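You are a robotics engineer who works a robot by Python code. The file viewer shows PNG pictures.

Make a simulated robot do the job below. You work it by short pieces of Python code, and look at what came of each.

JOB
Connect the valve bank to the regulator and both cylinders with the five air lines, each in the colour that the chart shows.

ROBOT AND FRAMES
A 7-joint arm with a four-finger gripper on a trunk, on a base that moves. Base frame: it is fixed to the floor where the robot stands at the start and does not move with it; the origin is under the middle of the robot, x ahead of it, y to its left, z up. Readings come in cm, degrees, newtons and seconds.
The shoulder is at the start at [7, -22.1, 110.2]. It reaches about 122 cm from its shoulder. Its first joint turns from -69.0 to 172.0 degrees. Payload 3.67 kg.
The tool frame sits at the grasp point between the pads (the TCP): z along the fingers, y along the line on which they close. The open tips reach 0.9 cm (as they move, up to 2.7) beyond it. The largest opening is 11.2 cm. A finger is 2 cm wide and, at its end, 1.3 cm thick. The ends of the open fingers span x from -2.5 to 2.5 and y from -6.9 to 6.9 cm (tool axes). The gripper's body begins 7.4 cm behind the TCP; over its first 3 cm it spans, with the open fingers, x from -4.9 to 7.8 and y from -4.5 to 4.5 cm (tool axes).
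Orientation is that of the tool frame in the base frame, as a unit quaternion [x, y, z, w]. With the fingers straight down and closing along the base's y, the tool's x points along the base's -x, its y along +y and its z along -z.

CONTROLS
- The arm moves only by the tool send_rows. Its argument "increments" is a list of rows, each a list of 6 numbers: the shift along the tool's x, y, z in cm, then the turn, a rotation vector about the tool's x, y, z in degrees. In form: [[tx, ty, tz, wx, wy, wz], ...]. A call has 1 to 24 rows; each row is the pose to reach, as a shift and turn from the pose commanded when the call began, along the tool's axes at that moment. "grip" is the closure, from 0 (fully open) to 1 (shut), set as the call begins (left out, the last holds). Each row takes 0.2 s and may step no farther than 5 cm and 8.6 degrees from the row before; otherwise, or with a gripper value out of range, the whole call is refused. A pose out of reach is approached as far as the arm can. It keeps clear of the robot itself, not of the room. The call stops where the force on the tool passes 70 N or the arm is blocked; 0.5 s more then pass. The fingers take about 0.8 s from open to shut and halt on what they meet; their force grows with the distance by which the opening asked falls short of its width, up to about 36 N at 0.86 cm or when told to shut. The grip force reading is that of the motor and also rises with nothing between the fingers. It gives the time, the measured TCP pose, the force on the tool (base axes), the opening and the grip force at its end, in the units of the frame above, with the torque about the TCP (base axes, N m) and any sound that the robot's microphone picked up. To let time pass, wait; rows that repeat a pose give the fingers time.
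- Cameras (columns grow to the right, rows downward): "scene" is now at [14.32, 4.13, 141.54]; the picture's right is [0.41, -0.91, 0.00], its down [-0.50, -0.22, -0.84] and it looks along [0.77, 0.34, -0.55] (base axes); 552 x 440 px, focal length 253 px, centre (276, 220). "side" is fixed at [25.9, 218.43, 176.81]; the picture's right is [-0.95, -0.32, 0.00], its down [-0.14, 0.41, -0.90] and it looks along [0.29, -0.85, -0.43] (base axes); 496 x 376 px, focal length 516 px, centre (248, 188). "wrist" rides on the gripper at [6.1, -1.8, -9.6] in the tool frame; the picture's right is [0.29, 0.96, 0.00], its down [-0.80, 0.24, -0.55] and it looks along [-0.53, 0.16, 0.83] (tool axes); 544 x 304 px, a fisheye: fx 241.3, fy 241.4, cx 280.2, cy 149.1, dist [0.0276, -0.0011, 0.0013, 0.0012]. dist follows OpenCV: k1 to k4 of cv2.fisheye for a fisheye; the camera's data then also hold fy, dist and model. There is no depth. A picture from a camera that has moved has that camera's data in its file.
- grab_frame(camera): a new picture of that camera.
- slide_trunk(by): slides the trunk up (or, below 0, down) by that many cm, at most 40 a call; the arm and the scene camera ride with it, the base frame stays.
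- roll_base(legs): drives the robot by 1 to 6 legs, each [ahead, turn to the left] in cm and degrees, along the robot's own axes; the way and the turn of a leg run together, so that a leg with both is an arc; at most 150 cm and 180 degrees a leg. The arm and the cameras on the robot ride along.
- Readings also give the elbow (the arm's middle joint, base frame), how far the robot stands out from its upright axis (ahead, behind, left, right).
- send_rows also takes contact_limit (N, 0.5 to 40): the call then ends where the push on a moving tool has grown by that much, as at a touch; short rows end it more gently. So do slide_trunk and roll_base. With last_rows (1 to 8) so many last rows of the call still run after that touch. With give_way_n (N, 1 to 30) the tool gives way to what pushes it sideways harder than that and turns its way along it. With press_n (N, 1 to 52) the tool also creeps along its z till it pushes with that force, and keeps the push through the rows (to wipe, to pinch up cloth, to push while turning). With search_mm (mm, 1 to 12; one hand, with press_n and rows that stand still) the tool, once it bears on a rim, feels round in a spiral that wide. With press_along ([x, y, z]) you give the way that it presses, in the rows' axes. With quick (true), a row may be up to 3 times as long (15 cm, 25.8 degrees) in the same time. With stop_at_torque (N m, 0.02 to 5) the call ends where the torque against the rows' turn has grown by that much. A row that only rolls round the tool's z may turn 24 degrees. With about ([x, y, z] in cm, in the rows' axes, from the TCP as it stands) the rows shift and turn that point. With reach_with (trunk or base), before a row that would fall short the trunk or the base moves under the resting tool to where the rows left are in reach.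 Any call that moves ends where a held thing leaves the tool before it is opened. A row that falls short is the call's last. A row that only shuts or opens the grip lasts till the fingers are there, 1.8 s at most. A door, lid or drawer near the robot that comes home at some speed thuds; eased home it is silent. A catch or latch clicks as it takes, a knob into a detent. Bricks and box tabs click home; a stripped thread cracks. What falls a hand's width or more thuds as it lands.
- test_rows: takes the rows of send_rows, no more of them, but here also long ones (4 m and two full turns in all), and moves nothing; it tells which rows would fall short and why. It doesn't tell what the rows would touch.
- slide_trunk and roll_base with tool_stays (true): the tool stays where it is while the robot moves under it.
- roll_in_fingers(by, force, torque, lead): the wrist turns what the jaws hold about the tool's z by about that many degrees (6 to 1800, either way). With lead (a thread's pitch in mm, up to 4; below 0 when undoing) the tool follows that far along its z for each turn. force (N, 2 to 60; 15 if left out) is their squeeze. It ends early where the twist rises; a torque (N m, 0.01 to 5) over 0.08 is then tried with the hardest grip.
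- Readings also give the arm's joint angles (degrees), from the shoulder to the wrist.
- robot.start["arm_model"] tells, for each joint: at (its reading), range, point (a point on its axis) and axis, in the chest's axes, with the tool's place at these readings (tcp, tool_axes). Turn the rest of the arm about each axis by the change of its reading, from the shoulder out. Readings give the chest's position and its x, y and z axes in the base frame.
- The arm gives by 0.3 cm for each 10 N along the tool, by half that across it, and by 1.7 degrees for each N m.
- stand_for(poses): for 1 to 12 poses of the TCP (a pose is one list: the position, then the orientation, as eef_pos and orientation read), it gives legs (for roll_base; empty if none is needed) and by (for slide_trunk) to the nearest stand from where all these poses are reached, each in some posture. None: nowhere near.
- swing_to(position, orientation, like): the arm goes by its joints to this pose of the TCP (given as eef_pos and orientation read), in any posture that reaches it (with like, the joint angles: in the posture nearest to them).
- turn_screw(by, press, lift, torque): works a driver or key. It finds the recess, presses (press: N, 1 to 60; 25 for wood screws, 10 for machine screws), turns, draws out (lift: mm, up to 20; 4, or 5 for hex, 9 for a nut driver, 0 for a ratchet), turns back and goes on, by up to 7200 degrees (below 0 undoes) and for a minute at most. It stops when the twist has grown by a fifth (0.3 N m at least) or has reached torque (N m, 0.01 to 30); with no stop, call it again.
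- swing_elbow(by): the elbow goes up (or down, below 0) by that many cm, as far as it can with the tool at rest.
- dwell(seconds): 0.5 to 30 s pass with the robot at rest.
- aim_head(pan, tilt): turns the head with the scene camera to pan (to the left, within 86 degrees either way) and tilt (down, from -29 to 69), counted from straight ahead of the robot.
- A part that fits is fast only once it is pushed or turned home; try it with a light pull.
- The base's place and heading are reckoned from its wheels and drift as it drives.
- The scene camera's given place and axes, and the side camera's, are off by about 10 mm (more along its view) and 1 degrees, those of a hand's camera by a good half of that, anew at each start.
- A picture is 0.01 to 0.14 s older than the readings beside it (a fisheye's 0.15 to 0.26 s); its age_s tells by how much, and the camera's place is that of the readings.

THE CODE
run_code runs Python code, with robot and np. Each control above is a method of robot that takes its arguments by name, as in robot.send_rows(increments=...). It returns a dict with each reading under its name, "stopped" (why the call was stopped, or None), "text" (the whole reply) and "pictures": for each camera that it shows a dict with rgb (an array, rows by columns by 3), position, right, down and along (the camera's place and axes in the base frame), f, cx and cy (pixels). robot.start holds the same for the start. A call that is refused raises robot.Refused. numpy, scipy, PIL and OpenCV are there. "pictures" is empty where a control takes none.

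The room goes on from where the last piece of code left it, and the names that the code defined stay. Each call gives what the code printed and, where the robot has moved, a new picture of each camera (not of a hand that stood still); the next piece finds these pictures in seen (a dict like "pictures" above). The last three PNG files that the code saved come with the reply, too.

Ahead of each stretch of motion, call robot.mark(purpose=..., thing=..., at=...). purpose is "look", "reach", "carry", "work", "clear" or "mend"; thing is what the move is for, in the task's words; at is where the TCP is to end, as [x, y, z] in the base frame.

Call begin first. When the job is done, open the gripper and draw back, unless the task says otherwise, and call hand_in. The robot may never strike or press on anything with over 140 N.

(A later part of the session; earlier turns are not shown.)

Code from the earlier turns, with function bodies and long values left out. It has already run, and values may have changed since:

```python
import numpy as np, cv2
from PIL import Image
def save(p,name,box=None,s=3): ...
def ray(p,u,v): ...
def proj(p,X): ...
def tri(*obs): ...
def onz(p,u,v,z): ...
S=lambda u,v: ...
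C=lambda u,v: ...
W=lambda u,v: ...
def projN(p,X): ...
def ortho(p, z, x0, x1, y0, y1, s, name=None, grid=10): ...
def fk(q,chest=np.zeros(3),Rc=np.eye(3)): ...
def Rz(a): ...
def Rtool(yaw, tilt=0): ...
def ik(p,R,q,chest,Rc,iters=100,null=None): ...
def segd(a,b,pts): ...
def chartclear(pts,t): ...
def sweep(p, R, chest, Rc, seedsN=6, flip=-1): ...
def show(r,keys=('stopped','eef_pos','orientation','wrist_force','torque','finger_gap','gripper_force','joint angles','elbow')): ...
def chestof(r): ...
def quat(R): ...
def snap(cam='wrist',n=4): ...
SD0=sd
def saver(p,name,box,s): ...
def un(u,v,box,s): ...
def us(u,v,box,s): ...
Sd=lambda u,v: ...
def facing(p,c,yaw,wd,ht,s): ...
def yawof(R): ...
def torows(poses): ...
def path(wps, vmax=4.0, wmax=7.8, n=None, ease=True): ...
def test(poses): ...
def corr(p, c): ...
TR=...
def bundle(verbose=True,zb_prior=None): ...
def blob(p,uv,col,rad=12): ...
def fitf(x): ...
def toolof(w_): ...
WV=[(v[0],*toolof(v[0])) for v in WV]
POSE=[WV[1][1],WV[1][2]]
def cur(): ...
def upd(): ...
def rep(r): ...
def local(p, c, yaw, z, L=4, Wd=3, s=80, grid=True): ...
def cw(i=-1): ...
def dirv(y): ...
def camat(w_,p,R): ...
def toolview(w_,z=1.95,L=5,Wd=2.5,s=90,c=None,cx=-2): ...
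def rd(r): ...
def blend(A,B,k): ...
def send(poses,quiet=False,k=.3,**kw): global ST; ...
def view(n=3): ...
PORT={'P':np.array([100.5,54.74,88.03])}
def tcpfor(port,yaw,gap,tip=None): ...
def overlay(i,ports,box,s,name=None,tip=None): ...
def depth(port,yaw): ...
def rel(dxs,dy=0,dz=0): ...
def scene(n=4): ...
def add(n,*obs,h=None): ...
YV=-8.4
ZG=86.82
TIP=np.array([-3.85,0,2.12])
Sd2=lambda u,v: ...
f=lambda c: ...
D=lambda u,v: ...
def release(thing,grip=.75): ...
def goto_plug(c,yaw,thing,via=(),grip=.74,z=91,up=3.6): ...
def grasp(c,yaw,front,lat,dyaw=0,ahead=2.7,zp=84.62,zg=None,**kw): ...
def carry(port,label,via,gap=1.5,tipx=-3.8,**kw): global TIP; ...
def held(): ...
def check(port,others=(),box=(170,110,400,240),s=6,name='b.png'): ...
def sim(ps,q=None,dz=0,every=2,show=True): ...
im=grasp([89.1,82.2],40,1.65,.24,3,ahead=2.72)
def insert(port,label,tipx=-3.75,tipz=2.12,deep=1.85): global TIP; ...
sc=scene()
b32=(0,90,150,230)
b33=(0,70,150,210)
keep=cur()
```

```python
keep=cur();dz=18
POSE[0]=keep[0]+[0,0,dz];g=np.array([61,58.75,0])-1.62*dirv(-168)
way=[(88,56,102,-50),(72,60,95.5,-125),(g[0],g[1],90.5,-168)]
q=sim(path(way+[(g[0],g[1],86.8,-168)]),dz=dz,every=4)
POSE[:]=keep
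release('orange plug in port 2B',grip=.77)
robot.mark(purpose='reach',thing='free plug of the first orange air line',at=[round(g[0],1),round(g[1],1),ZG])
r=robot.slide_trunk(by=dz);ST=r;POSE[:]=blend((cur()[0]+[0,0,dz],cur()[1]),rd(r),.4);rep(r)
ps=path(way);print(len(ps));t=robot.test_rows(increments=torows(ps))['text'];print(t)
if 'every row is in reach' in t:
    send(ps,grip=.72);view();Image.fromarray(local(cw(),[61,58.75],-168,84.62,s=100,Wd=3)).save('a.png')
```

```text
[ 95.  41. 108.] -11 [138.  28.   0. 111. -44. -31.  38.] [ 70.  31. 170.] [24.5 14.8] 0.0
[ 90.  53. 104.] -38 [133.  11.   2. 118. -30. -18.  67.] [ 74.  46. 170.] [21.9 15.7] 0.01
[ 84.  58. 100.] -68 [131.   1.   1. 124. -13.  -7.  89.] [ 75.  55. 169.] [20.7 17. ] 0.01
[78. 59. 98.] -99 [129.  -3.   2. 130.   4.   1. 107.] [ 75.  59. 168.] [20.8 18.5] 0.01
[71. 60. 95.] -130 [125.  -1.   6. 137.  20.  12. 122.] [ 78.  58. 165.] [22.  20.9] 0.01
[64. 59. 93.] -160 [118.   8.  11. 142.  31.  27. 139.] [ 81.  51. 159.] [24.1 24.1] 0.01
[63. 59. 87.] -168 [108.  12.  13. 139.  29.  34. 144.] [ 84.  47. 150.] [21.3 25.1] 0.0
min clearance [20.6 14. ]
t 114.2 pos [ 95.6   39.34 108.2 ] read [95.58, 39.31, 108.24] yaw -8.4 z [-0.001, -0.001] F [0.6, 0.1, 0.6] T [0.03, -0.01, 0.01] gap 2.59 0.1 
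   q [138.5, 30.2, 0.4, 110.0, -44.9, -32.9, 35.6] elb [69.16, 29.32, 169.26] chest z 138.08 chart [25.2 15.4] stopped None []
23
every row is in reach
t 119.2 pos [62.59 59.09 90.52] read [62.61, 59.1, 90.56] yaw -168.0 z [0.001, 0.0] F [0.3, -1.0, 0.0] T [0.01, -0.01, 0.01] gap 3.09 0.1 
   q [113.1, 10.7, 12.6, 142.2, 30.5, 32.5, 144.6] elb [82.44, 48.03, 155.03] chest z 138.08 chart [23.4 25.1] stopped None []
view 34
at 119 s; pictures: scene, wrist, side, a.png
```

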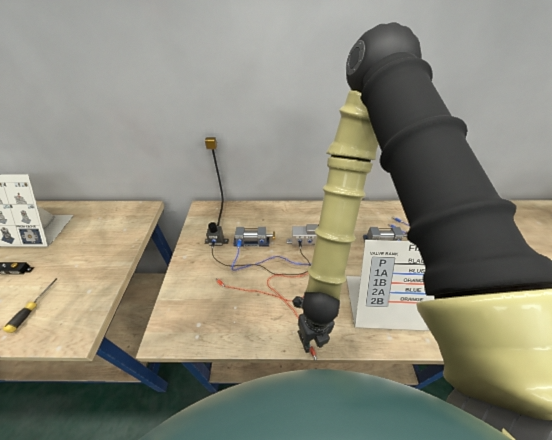

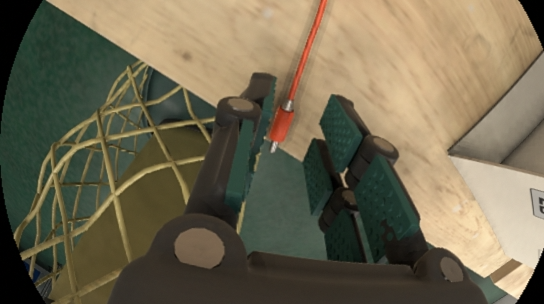

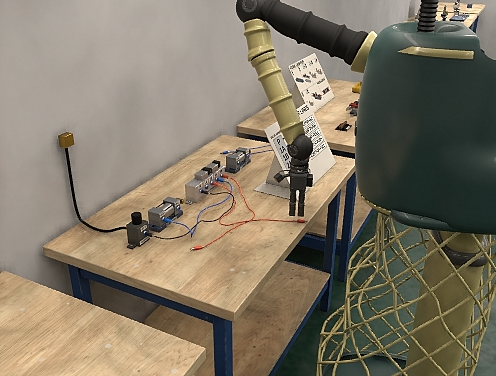

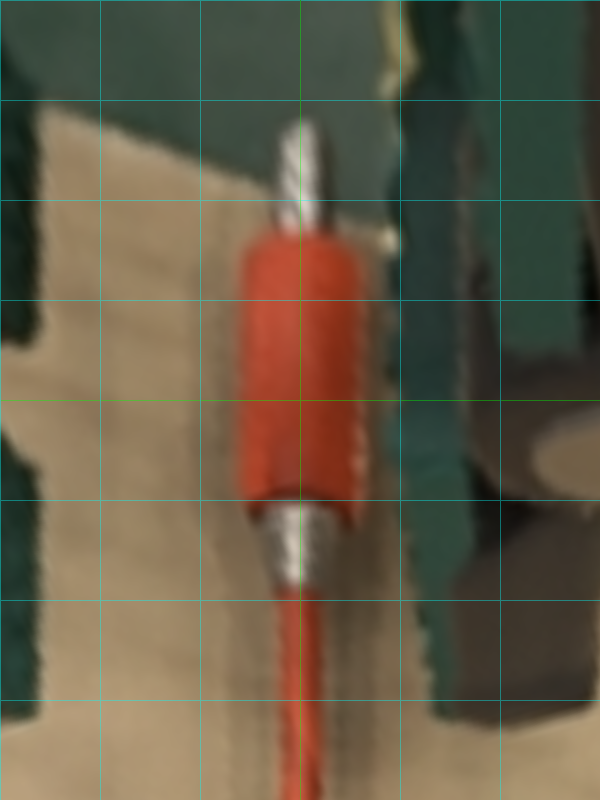

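```python
im=grasp([61,58.75],-168,1.67,-.02,0,ahead=2.75)
Image.fromarray(im).save('a.png')
if held():
    robot.mark(purpose='carry',thing='orange air line to clamp PULL',at=tcpfor(PORT['cpull'],YV,-1.0).round(1).tolist())
    ps=path([(64,59.3,90.5,-160),(76,58.5,96,-95),(88,54.5,95.5,-35),(92.5,46,95,YV)],wmax=8.0);print(len(ps))
    sim(ps,every=5);t=robot.test_rows(increments=torows(ps))['text'];print(t)
    if 'every row is in reach' in t:
        send(ps);view();sc=scene();ortho(sc,84.6,58,115,0,100,14,'b.png',5)
```

```text
view 35
t 121.0 pos [62.39 59.1  86.85] read [62.32, 59.17, 86.91] yaw -168.0 z [0.001, 0.0] F [0.4, -0.1, 0.0] T [0.01, -0.04, 0.01] gap 1.19 36.1 
   q [107.9, 11.7, 13.0, 139.2, 28.9, 34.7, 144.3] elb [84.1, 47.52, 150.29] chest z 137.93 chart [21.2 25.2] stopped None []
view 36
23
[63. 59. 88.] -166 [110.  11.  12. 140.  29.  33. 143.] [ 84.  48. 152.] [22.1 25. ] 0.0
[70. 59. 94.] -130 [124.   0.   5. 138.  18.  15. 123.] [ 78.  57. 164.] [21.7 20.8] 0.01
[77. 58. 96.] -92 [127.  -2.   2. 131.  -1.   4. 104.] [ 76.  59. 166.] [19.3 17.6] 0.01
[84. 56. 96.] -55 [126.   2.   0. 122. -22.  -4.  83.] [ 78.  54. 166.] [17.5 15.8] 0.01
[91. 49. 95.] -17 [124.  16.   1. 113. -44. -14.  55.] [ 78.  42. 163.] [15.3 13.6] 0.01
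[93. 46. 95.] -8 [124.  21.   1. 111. -49. -17.  47.] [ 78.  38. 162.] [14.8 13.2] 0.0
min clearance [14.8 13.2]
every row is in reach
t 126.1 pos [92.52 45.96 95.02] read [92.57, 45.86, 95.06] yaw -8.5 z [0.001, -0.001] F [0.5, 0.2, 0.4] T [0.03, 0.02, 0.01] gap 1.19 35.6 
   q [124.1, 20.6, 1.1, 111.0, -48.0, -16.7, 46.5] elb [78.2, 38.19, 162.53] chest z 138.24 chart [14.7 13. ] stopped None []
view 37
at 126 s; pictures: scene, wrist, side, a.png, b.png
```

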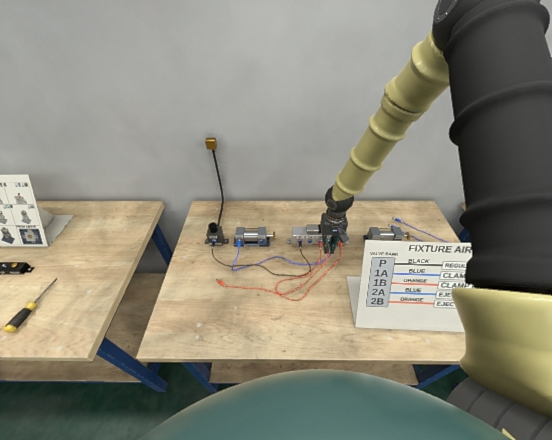

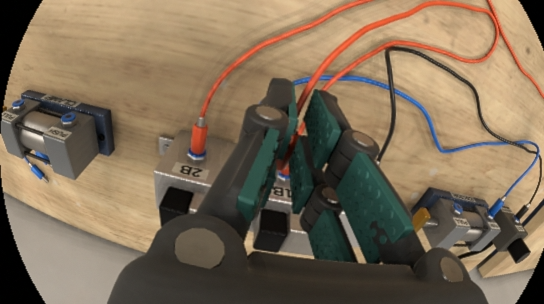

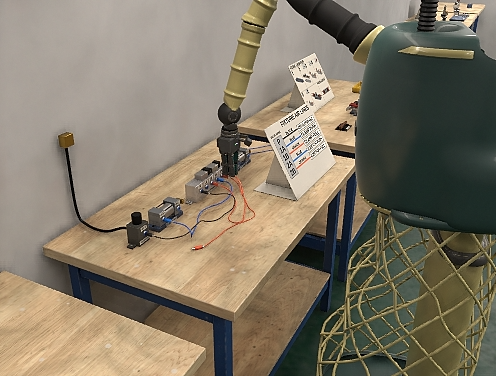

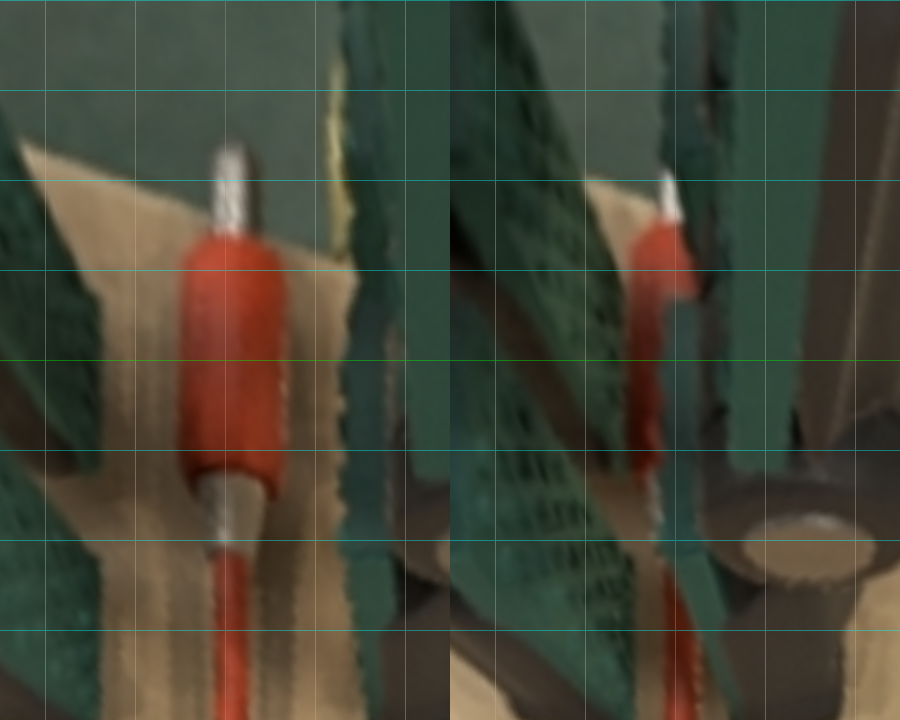

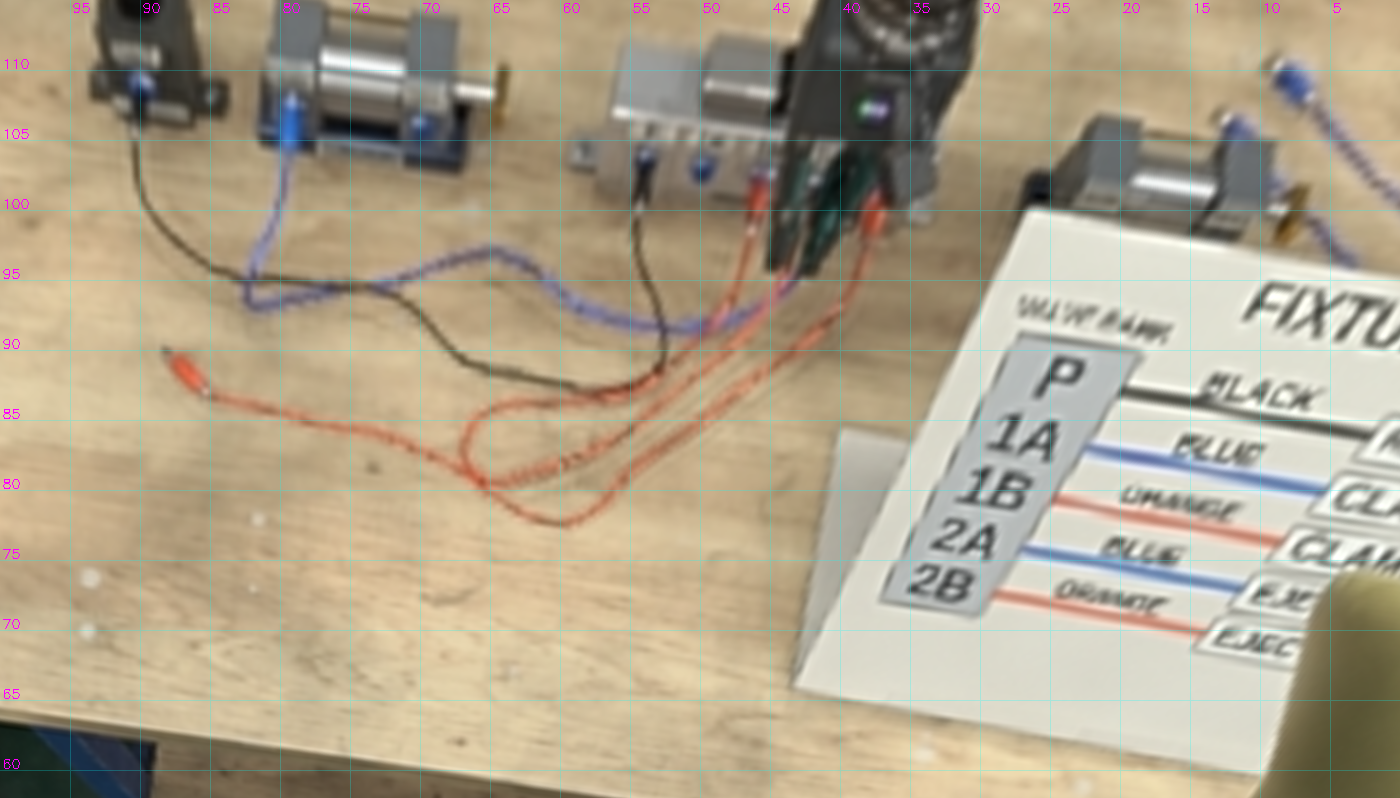

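```python
PORT['cpull']=np.array([94.88,15.58,87.97]);PORT['cpush']=np.array([96.2,24.5,87.97])
carry('cpull','orange air line to clamp PULL',[(91.2,32,94.3,YV),(89.8,19.5,92,YV)],tipx=-3.75,vmax=3.3)
check('cpull',('cpush',),box=(170,110,460,240),s=4.8)
Image.fromarray(np.hstack([toolview(WV[27][0],2.12,L=4,cx=-1.5),toolview(WV[32][0],2.12,L=4,cx=-1.5),toolview(WV[-1][0],2.12,L=4,cx=-1.5)])).save('a.png')
```

```text
12 [89.69 16.35 90.09]
t 129.4 pos [89.68 16.37 90.06] read [89.68, 16.43, 89.98] yaw -8.5 z [0.001, -0.001] F [0.8, -0.4, -0.1] T [0.0, -0.01, 0.0] gap 1.19 35.9 
   q [126.6, 50.1, -7.6, 99.1, -55.2, -24.8, 21.7] elb [67.12, 14.59, 154.87] chest z 138.13 chart [12.6 13.2] stopped None []
view 38
at 129 s; pictures: scene, wrist, side, b.png, a.png
```

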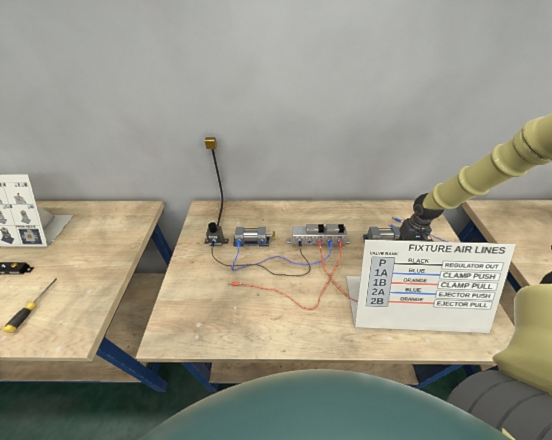

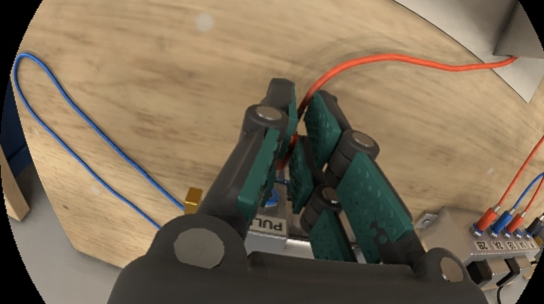

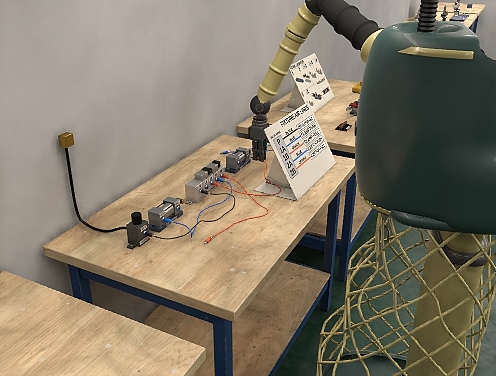

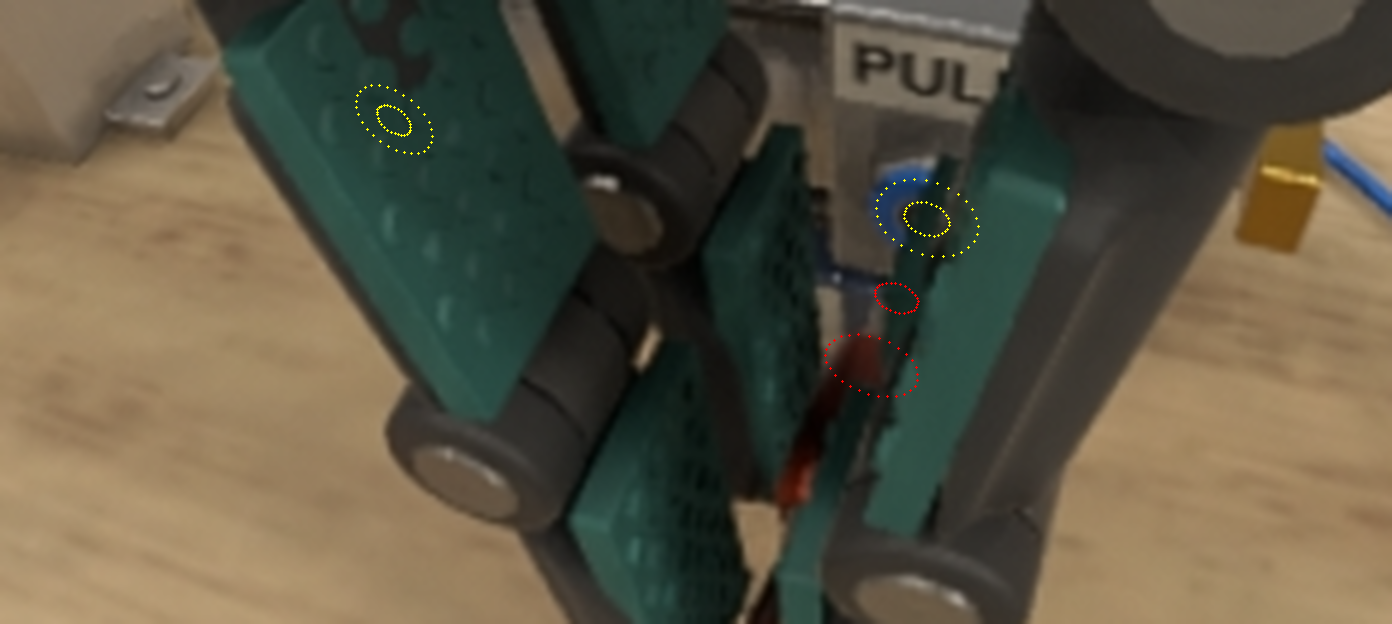

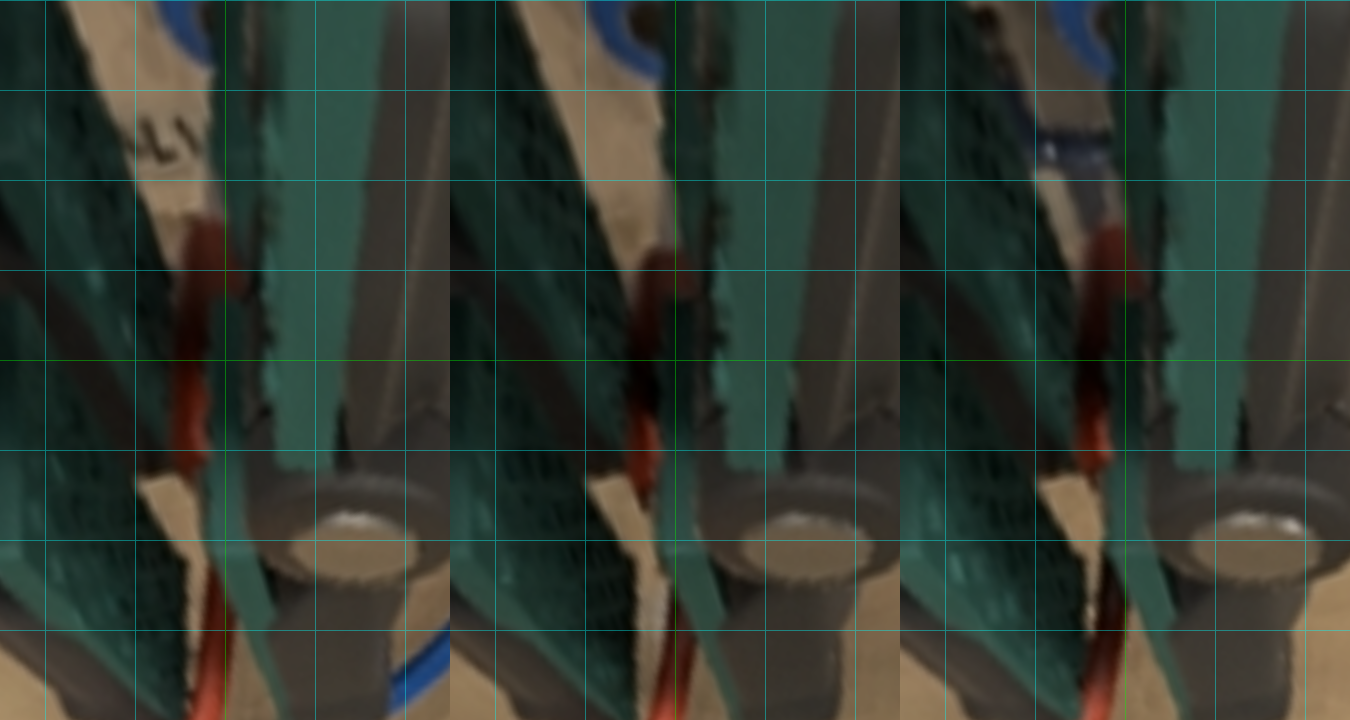

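```python
ok=insert(PORT['cpull']+.03*dirv(YV+90),'orange plug into clamp PULL',tipx=-3.78,tipz=2.16)
w=view();sc=scene();sd=snap('side')
a=cv2.resize(sd['rgb'][95:260,190:345],None,fx=4.5,fy=4.5,interpolation=cv2.INTER_CUBIC);b=cv2.resize(SD0['rgb'][95:260,190:345],None,fx=4.5,fy=4.5,interpolation=cv2.INTER_CUBIC)
Image.fromarray(np.hstack([b,a])).save('a.png')
ortho(sc,84.6,58,115,0,100,14,'b.png',5)
ortho(cw(38),84.4,72,116,-14,44,22,'c.png',5);
```

```text
t 132.0 pos [90.84 16.33 90.07] read [90.84, 16.33, 90.07] yaw -8.1 z [-0.022, 0.006] F [-4.8, 2.5, -1.0] T [0.06, 0.15, 0.05] gap 1.19 35.9 
   q [125.3, 50.6, -5.4, 96.8, -53.4, -28.2, 19.0] elb [67.54, 14.35, 154.1] chest z 138.16 chart [13.7 14.5] stopped stopped in row 10: the force on the tool changed by as much as was asked; the commanded pose now lies on the row's line, as far along as the tool got ["stopped in row 10: the force on the tool changed by as much as was asked; the commanded pose now lies on the row's line, as far along as the tool got"]
depth [-0.38  0.14 -0.14]
CHECK
view 39
at 132 s; pictures: scene, wrist, side, a.png, b.png, c.png
```

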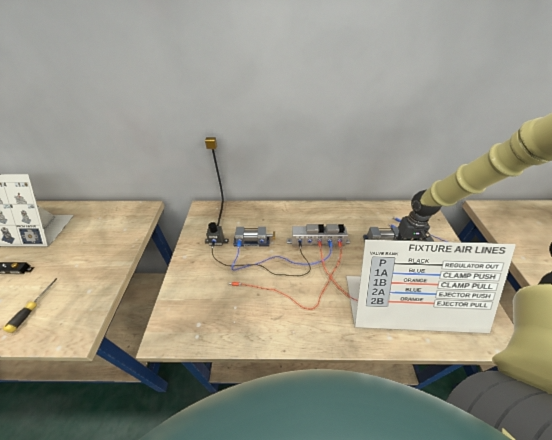

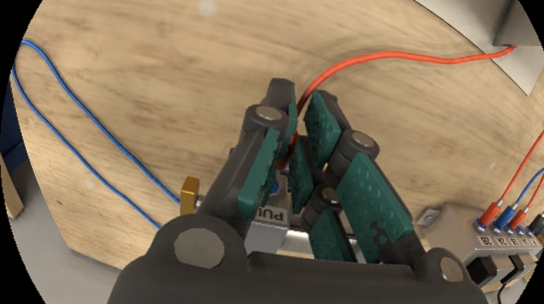

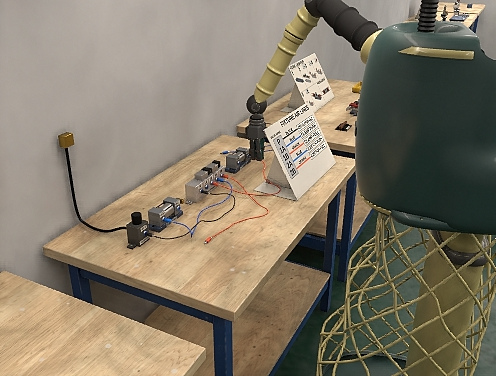

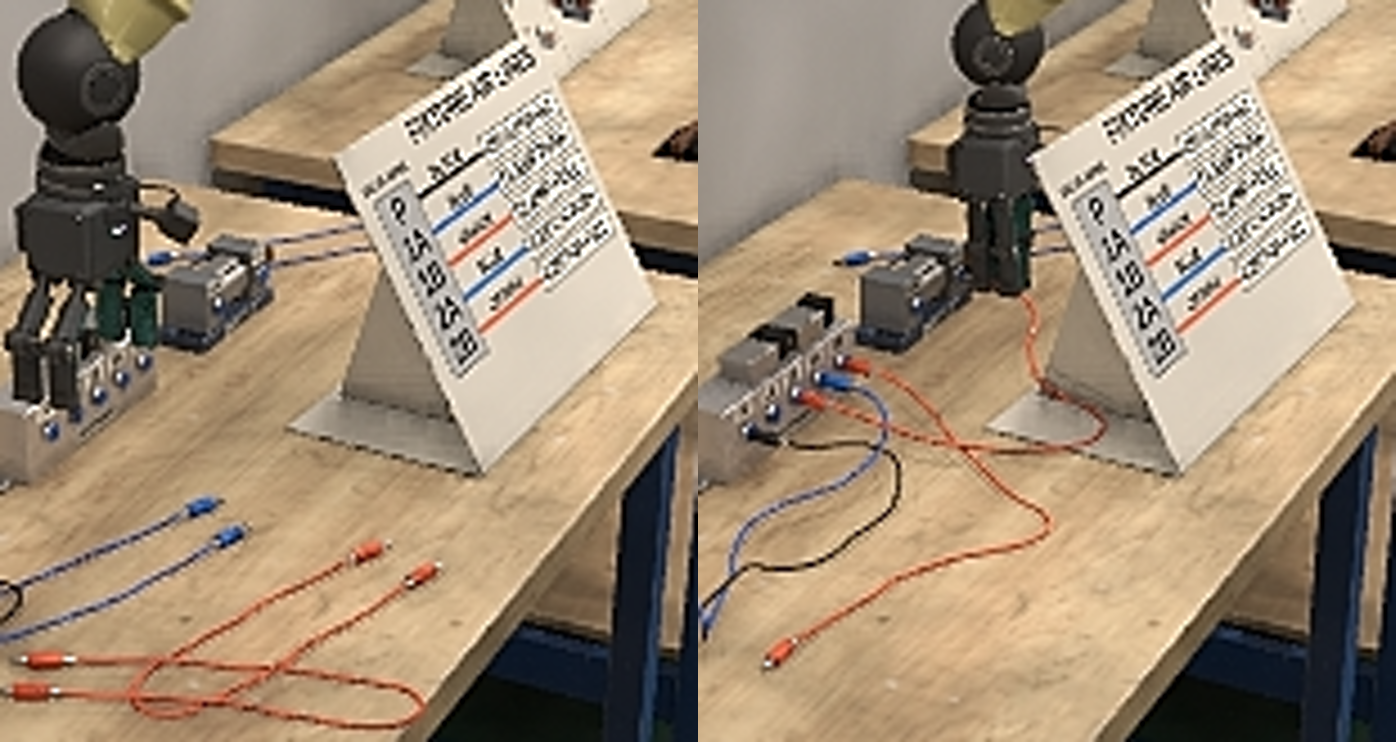

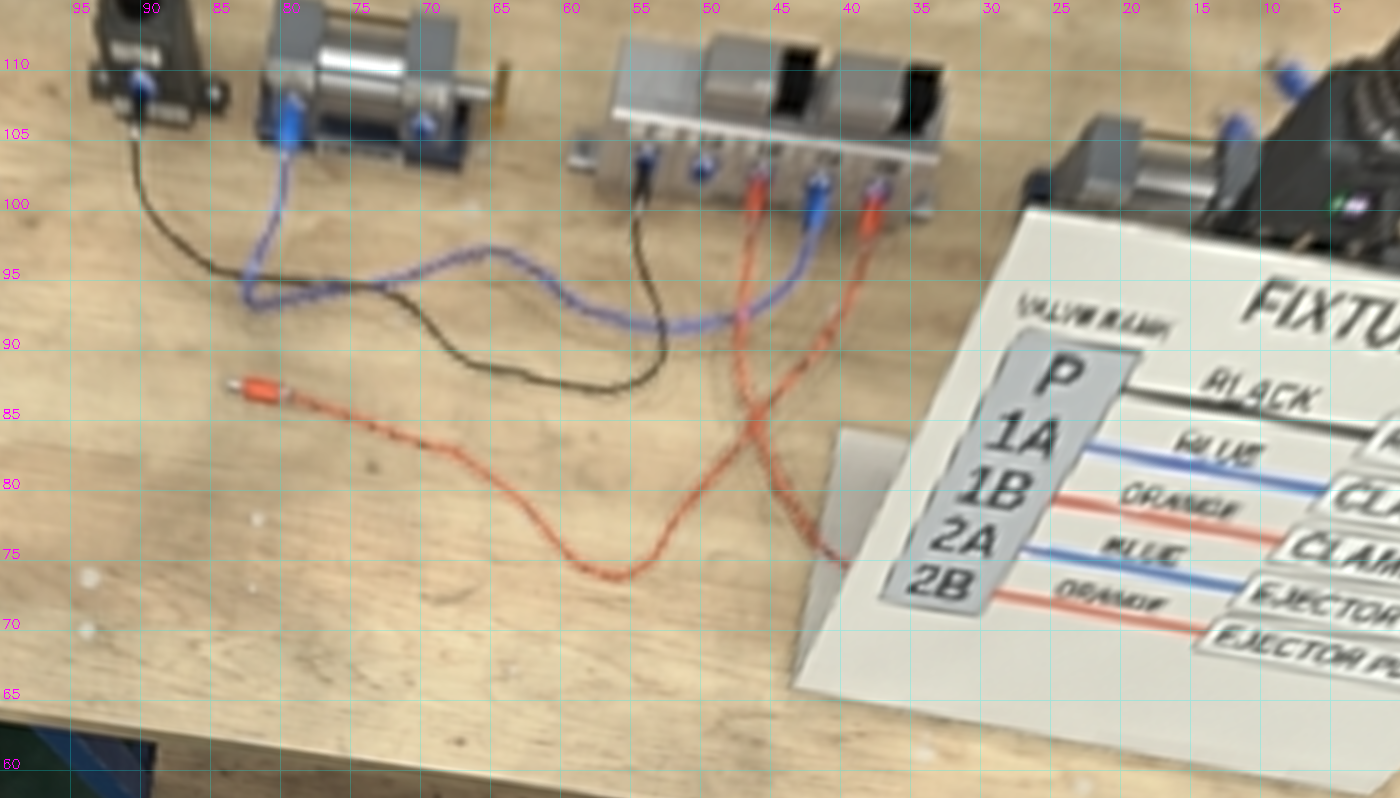

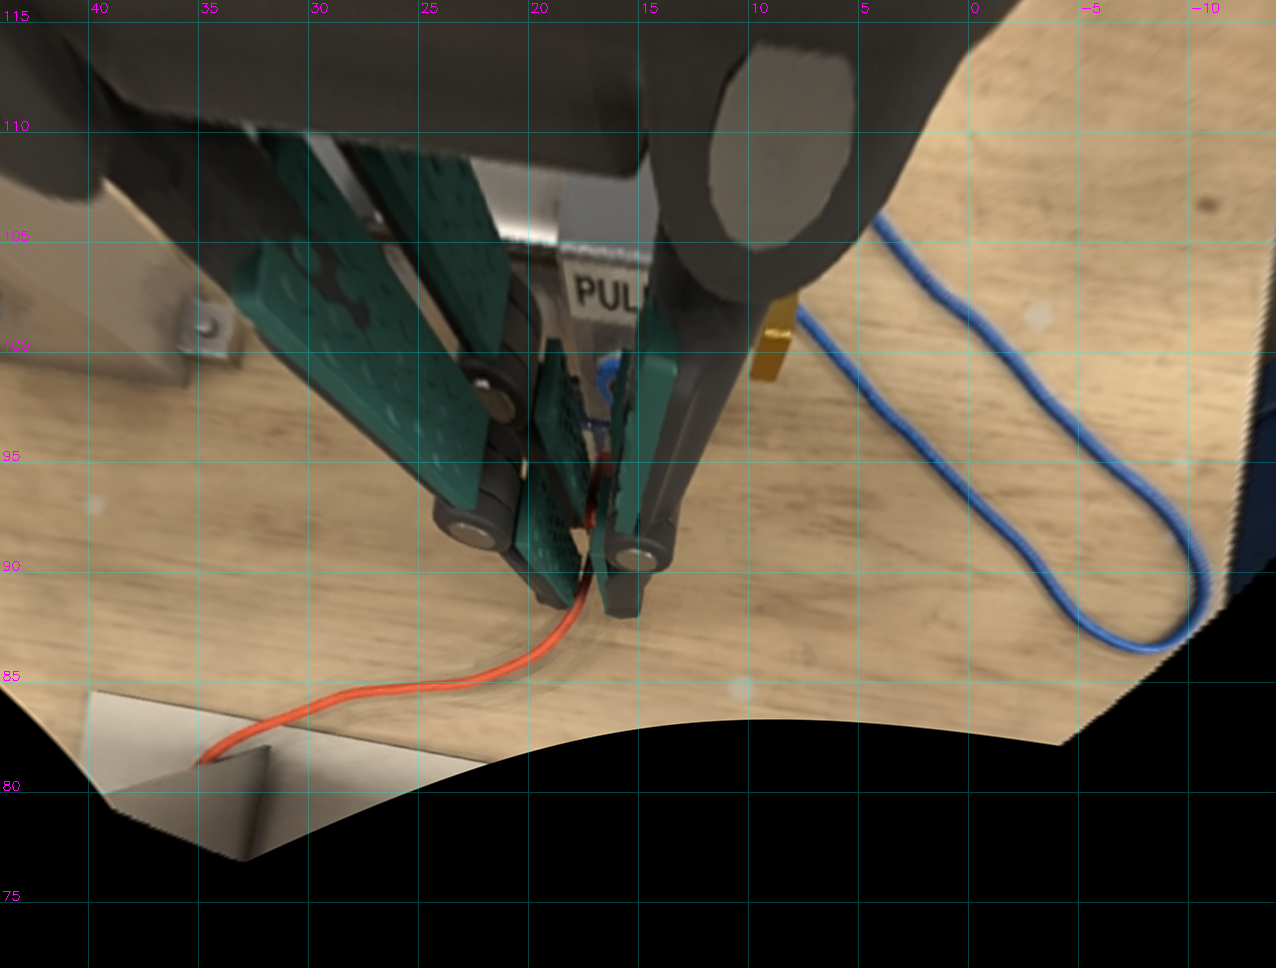

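```python
bb=(245,140,315,215)
a=overlay(38,[(PORT['cpull'],YV)],bb,10);b=overlay(39,[(PORT['cpull'],YV)],bb,10)
Image.fromarray(np.hstack([a,b])).save('a.png')
def bright(im,g=.6): return (255*(im/255.)**g).astype(np.uint8)
w=snap('wrist',10);im=cv2.resize(bright(w['rgb'][140:215,245:315]),None,fx=14,fy=14,interpolation=cv2.INTER_LANCZOS4)[::-1,::-1]
Image.fromarray(np.ascontiguousarray(im)).save('b.png')
overlay(38,[(PORT[n],YV) for n in('2B','2A','1B','1A')],(410,70,544,270),6,'c.png')
print(ST['text'])
```

```text
clock: 132.0
eef_pos: [90.84, 16.33, 90.07]
orientation: [0.071, 0.997, 0.002, -0.011]
wrist_force: [-4.8, 2.5, -1.0]
torque: [0.06, 0.15, 0.05]
finger_gap: 1.19
gripper_force: 35.9
joint angles: [125.3, 50.6, -5.4, 96.8, -53.4, -28.2, 19.0]
elbow: [67.54, 14.35, 154.1]
joints allow a turn about the tool's z of: [250.0, -200.0]
trunk travel left (down, up): [-82.9, 1.1]
robot x, y, heading: [23.68, 71.16, 7.8]
stands out: [65.2, 28.0, 30.0, 72.5]
chest position: [23.47, 71.36, 138.16]
chest axes: [[0.9906, 0.1365, 0.0003], [-0.1365, 0.9906, 0.0006], [-0.0002, -0.0006, 1.0]]
head pan, tilt: [-15.0, 44.9]
stopped in row 10: the force on the tool changed by as much as was asked; the commanded pose now lies on the row's line, as far along as the tool got
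at 132 s; pictures: a.png, b.png, c.png
```

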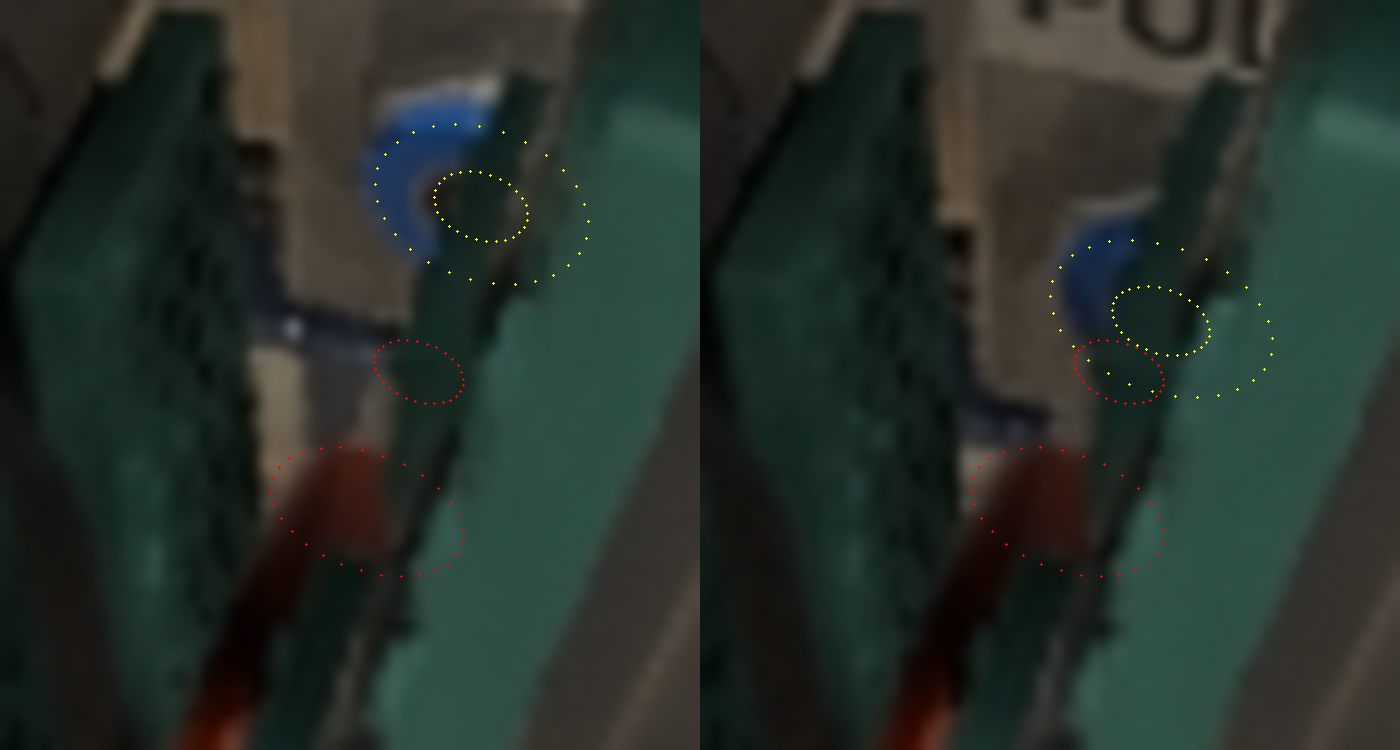

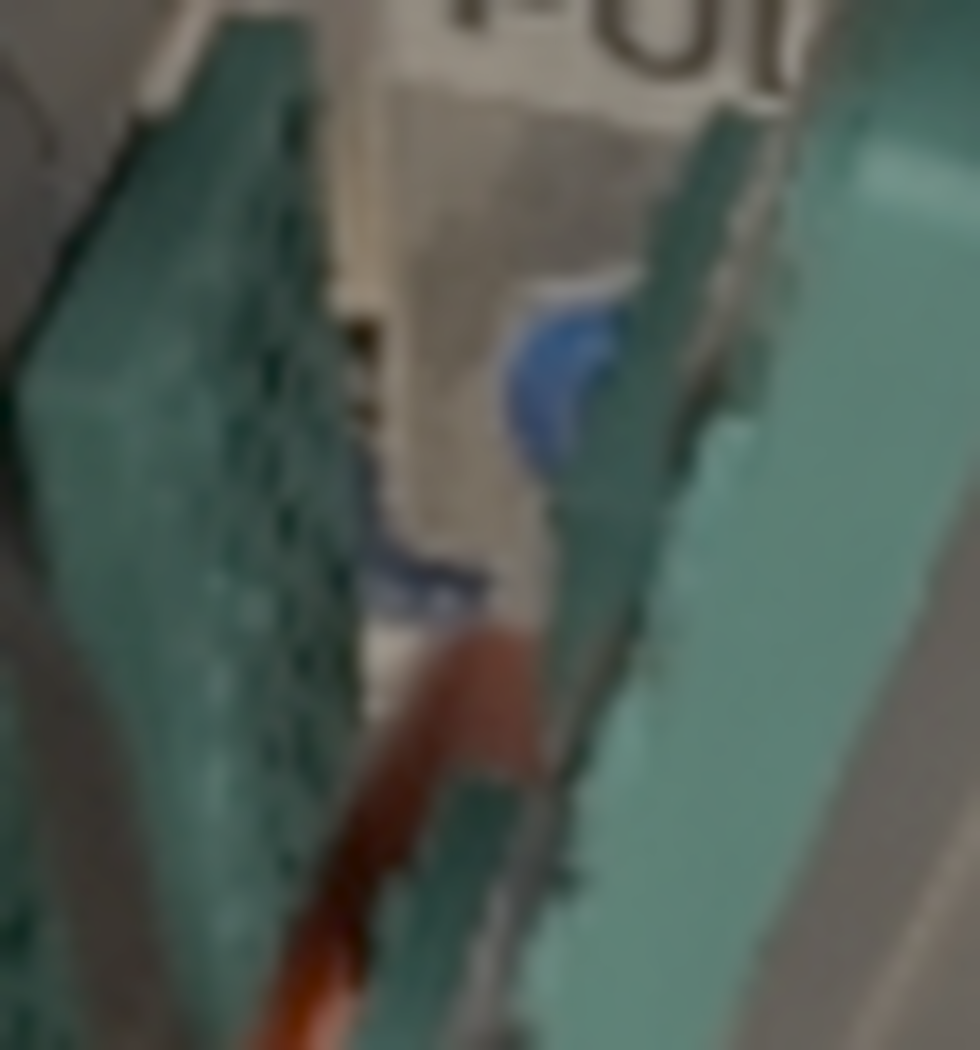

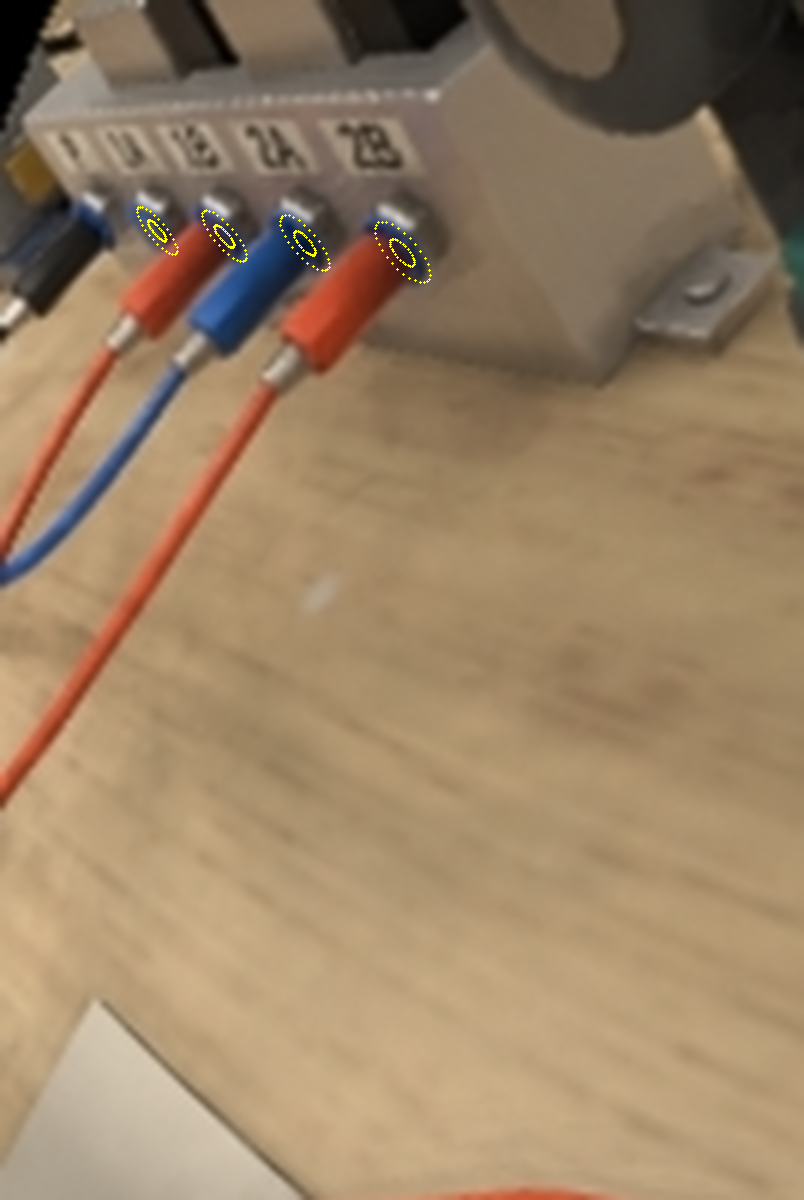

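```python
robot.mark(purpose='mend',thing='line the orange plug up with clamp PULL again',at=[90.4,16.2,90.2])
TIP=np.array([-3.78,0,2.24]);port=PORT['cpull']+.03*dirv(YV-90)
p,R=cur()
send([(p-.35*dirv(YV),R),(tcpfor(port,YV,.8),Rtool(YV))],k=.6)
print(depth(port,YV));w=view(6)
overlay(-1,[(port,YV)],bb,13,'a.png');
```

```text
t 133.4 pos [90.46 16.19 90.13] read [90.53, 16.17, 90.08] yaw -8.5 z [0.013, -0.003] F [-0.2, 0.8, 0.0] T [-0.01, 0.02, 0.01] gap 1.19 36.1 
   q [126.3, 49.4, -7.9, 98.6, -54.7, -23.8, 21.4] elb [67.64, 14.83, 154.88] chest z 138.17 chart [12.8 13.4] stopped None []
[-0.56 -0.04 -0.05]
view 40
at 133 s; pictures: scene, wrist, side, a.png
```

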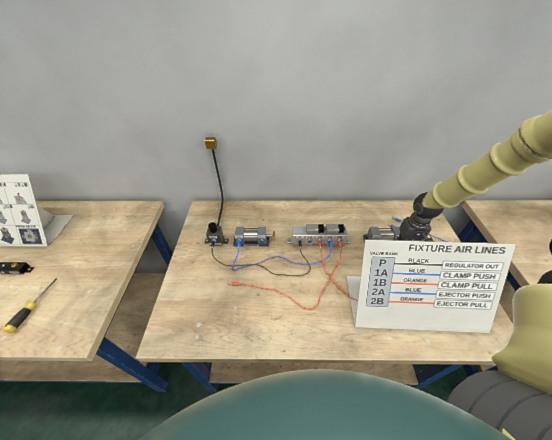

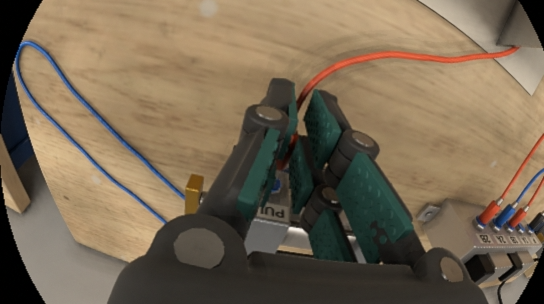

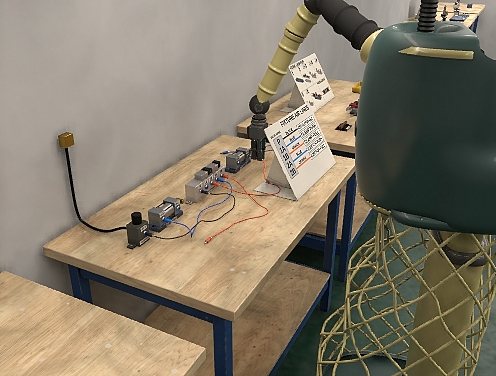

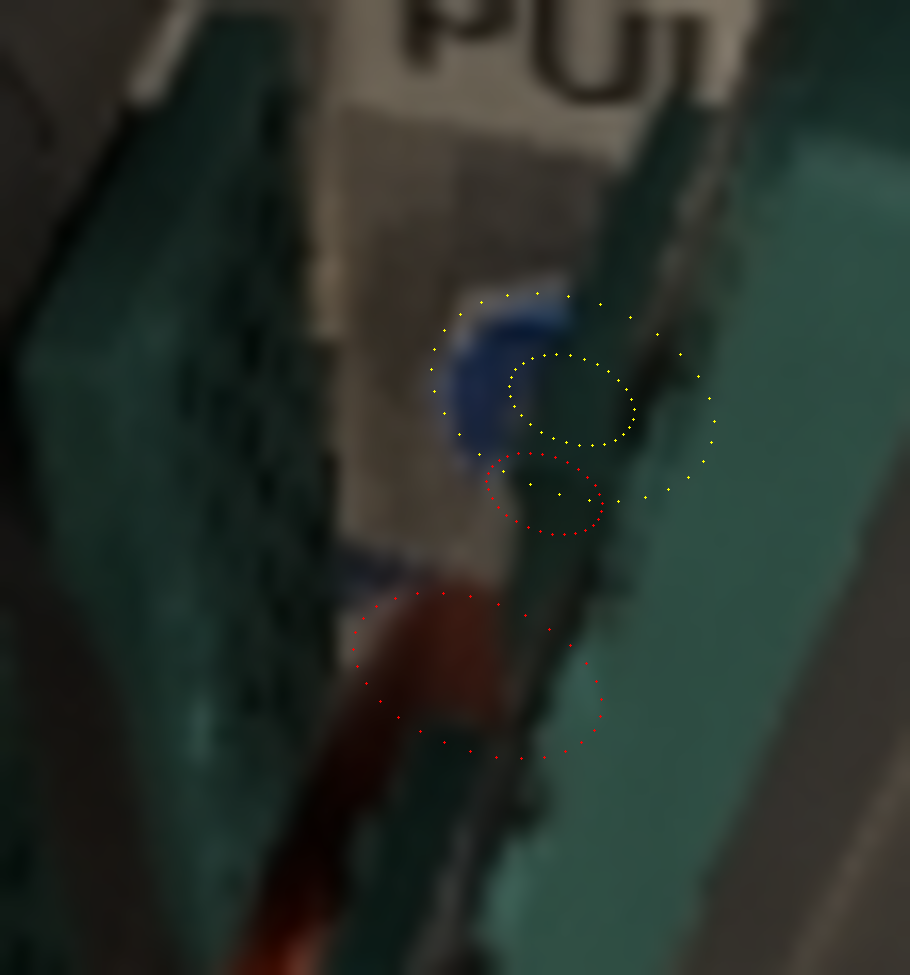

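```python
POSE[:]=rd(ST);print(POSE[0],POSE[1][:,2])
send([(tcpfor(port,YV,.6),Rtool(YV))],k=.5)
print(depth(port,YV));w=view(6)
a=overlay(-1,[(port,YV)],bb,10)
TIPs=TIP.copy();b=overlay(22,[(PORT['P'],YV)],bb,10,tip=np.array([-3.75,0,2.12]))
Image.fromarray(np.hstack([a,b])).save('a.png')
```

```text
[90.53 16.17 90.08] [ 0.02 -0.01 -1.  ]
t 134.7 pos [90.5  16.21 90.26] read [90.45, 16.23, 90.32] yaw -8.3 z [-0.002, 0.001] F [0.3, -0.5, -0.5] T [0.0, -0.01, -0.01] gap 1.19 35.8 
   q [126.5, 50.3, -6.9, 98.0, -54.0, -26.3, 19.7] elb [67.36, 14.45, 154.83] chest z 138.02 chart [13.4 14.1] stopped None []
[-0.71  0.05  0.09]
view 41
at 135 s; pictures: scene, wrist, side, a.png
```

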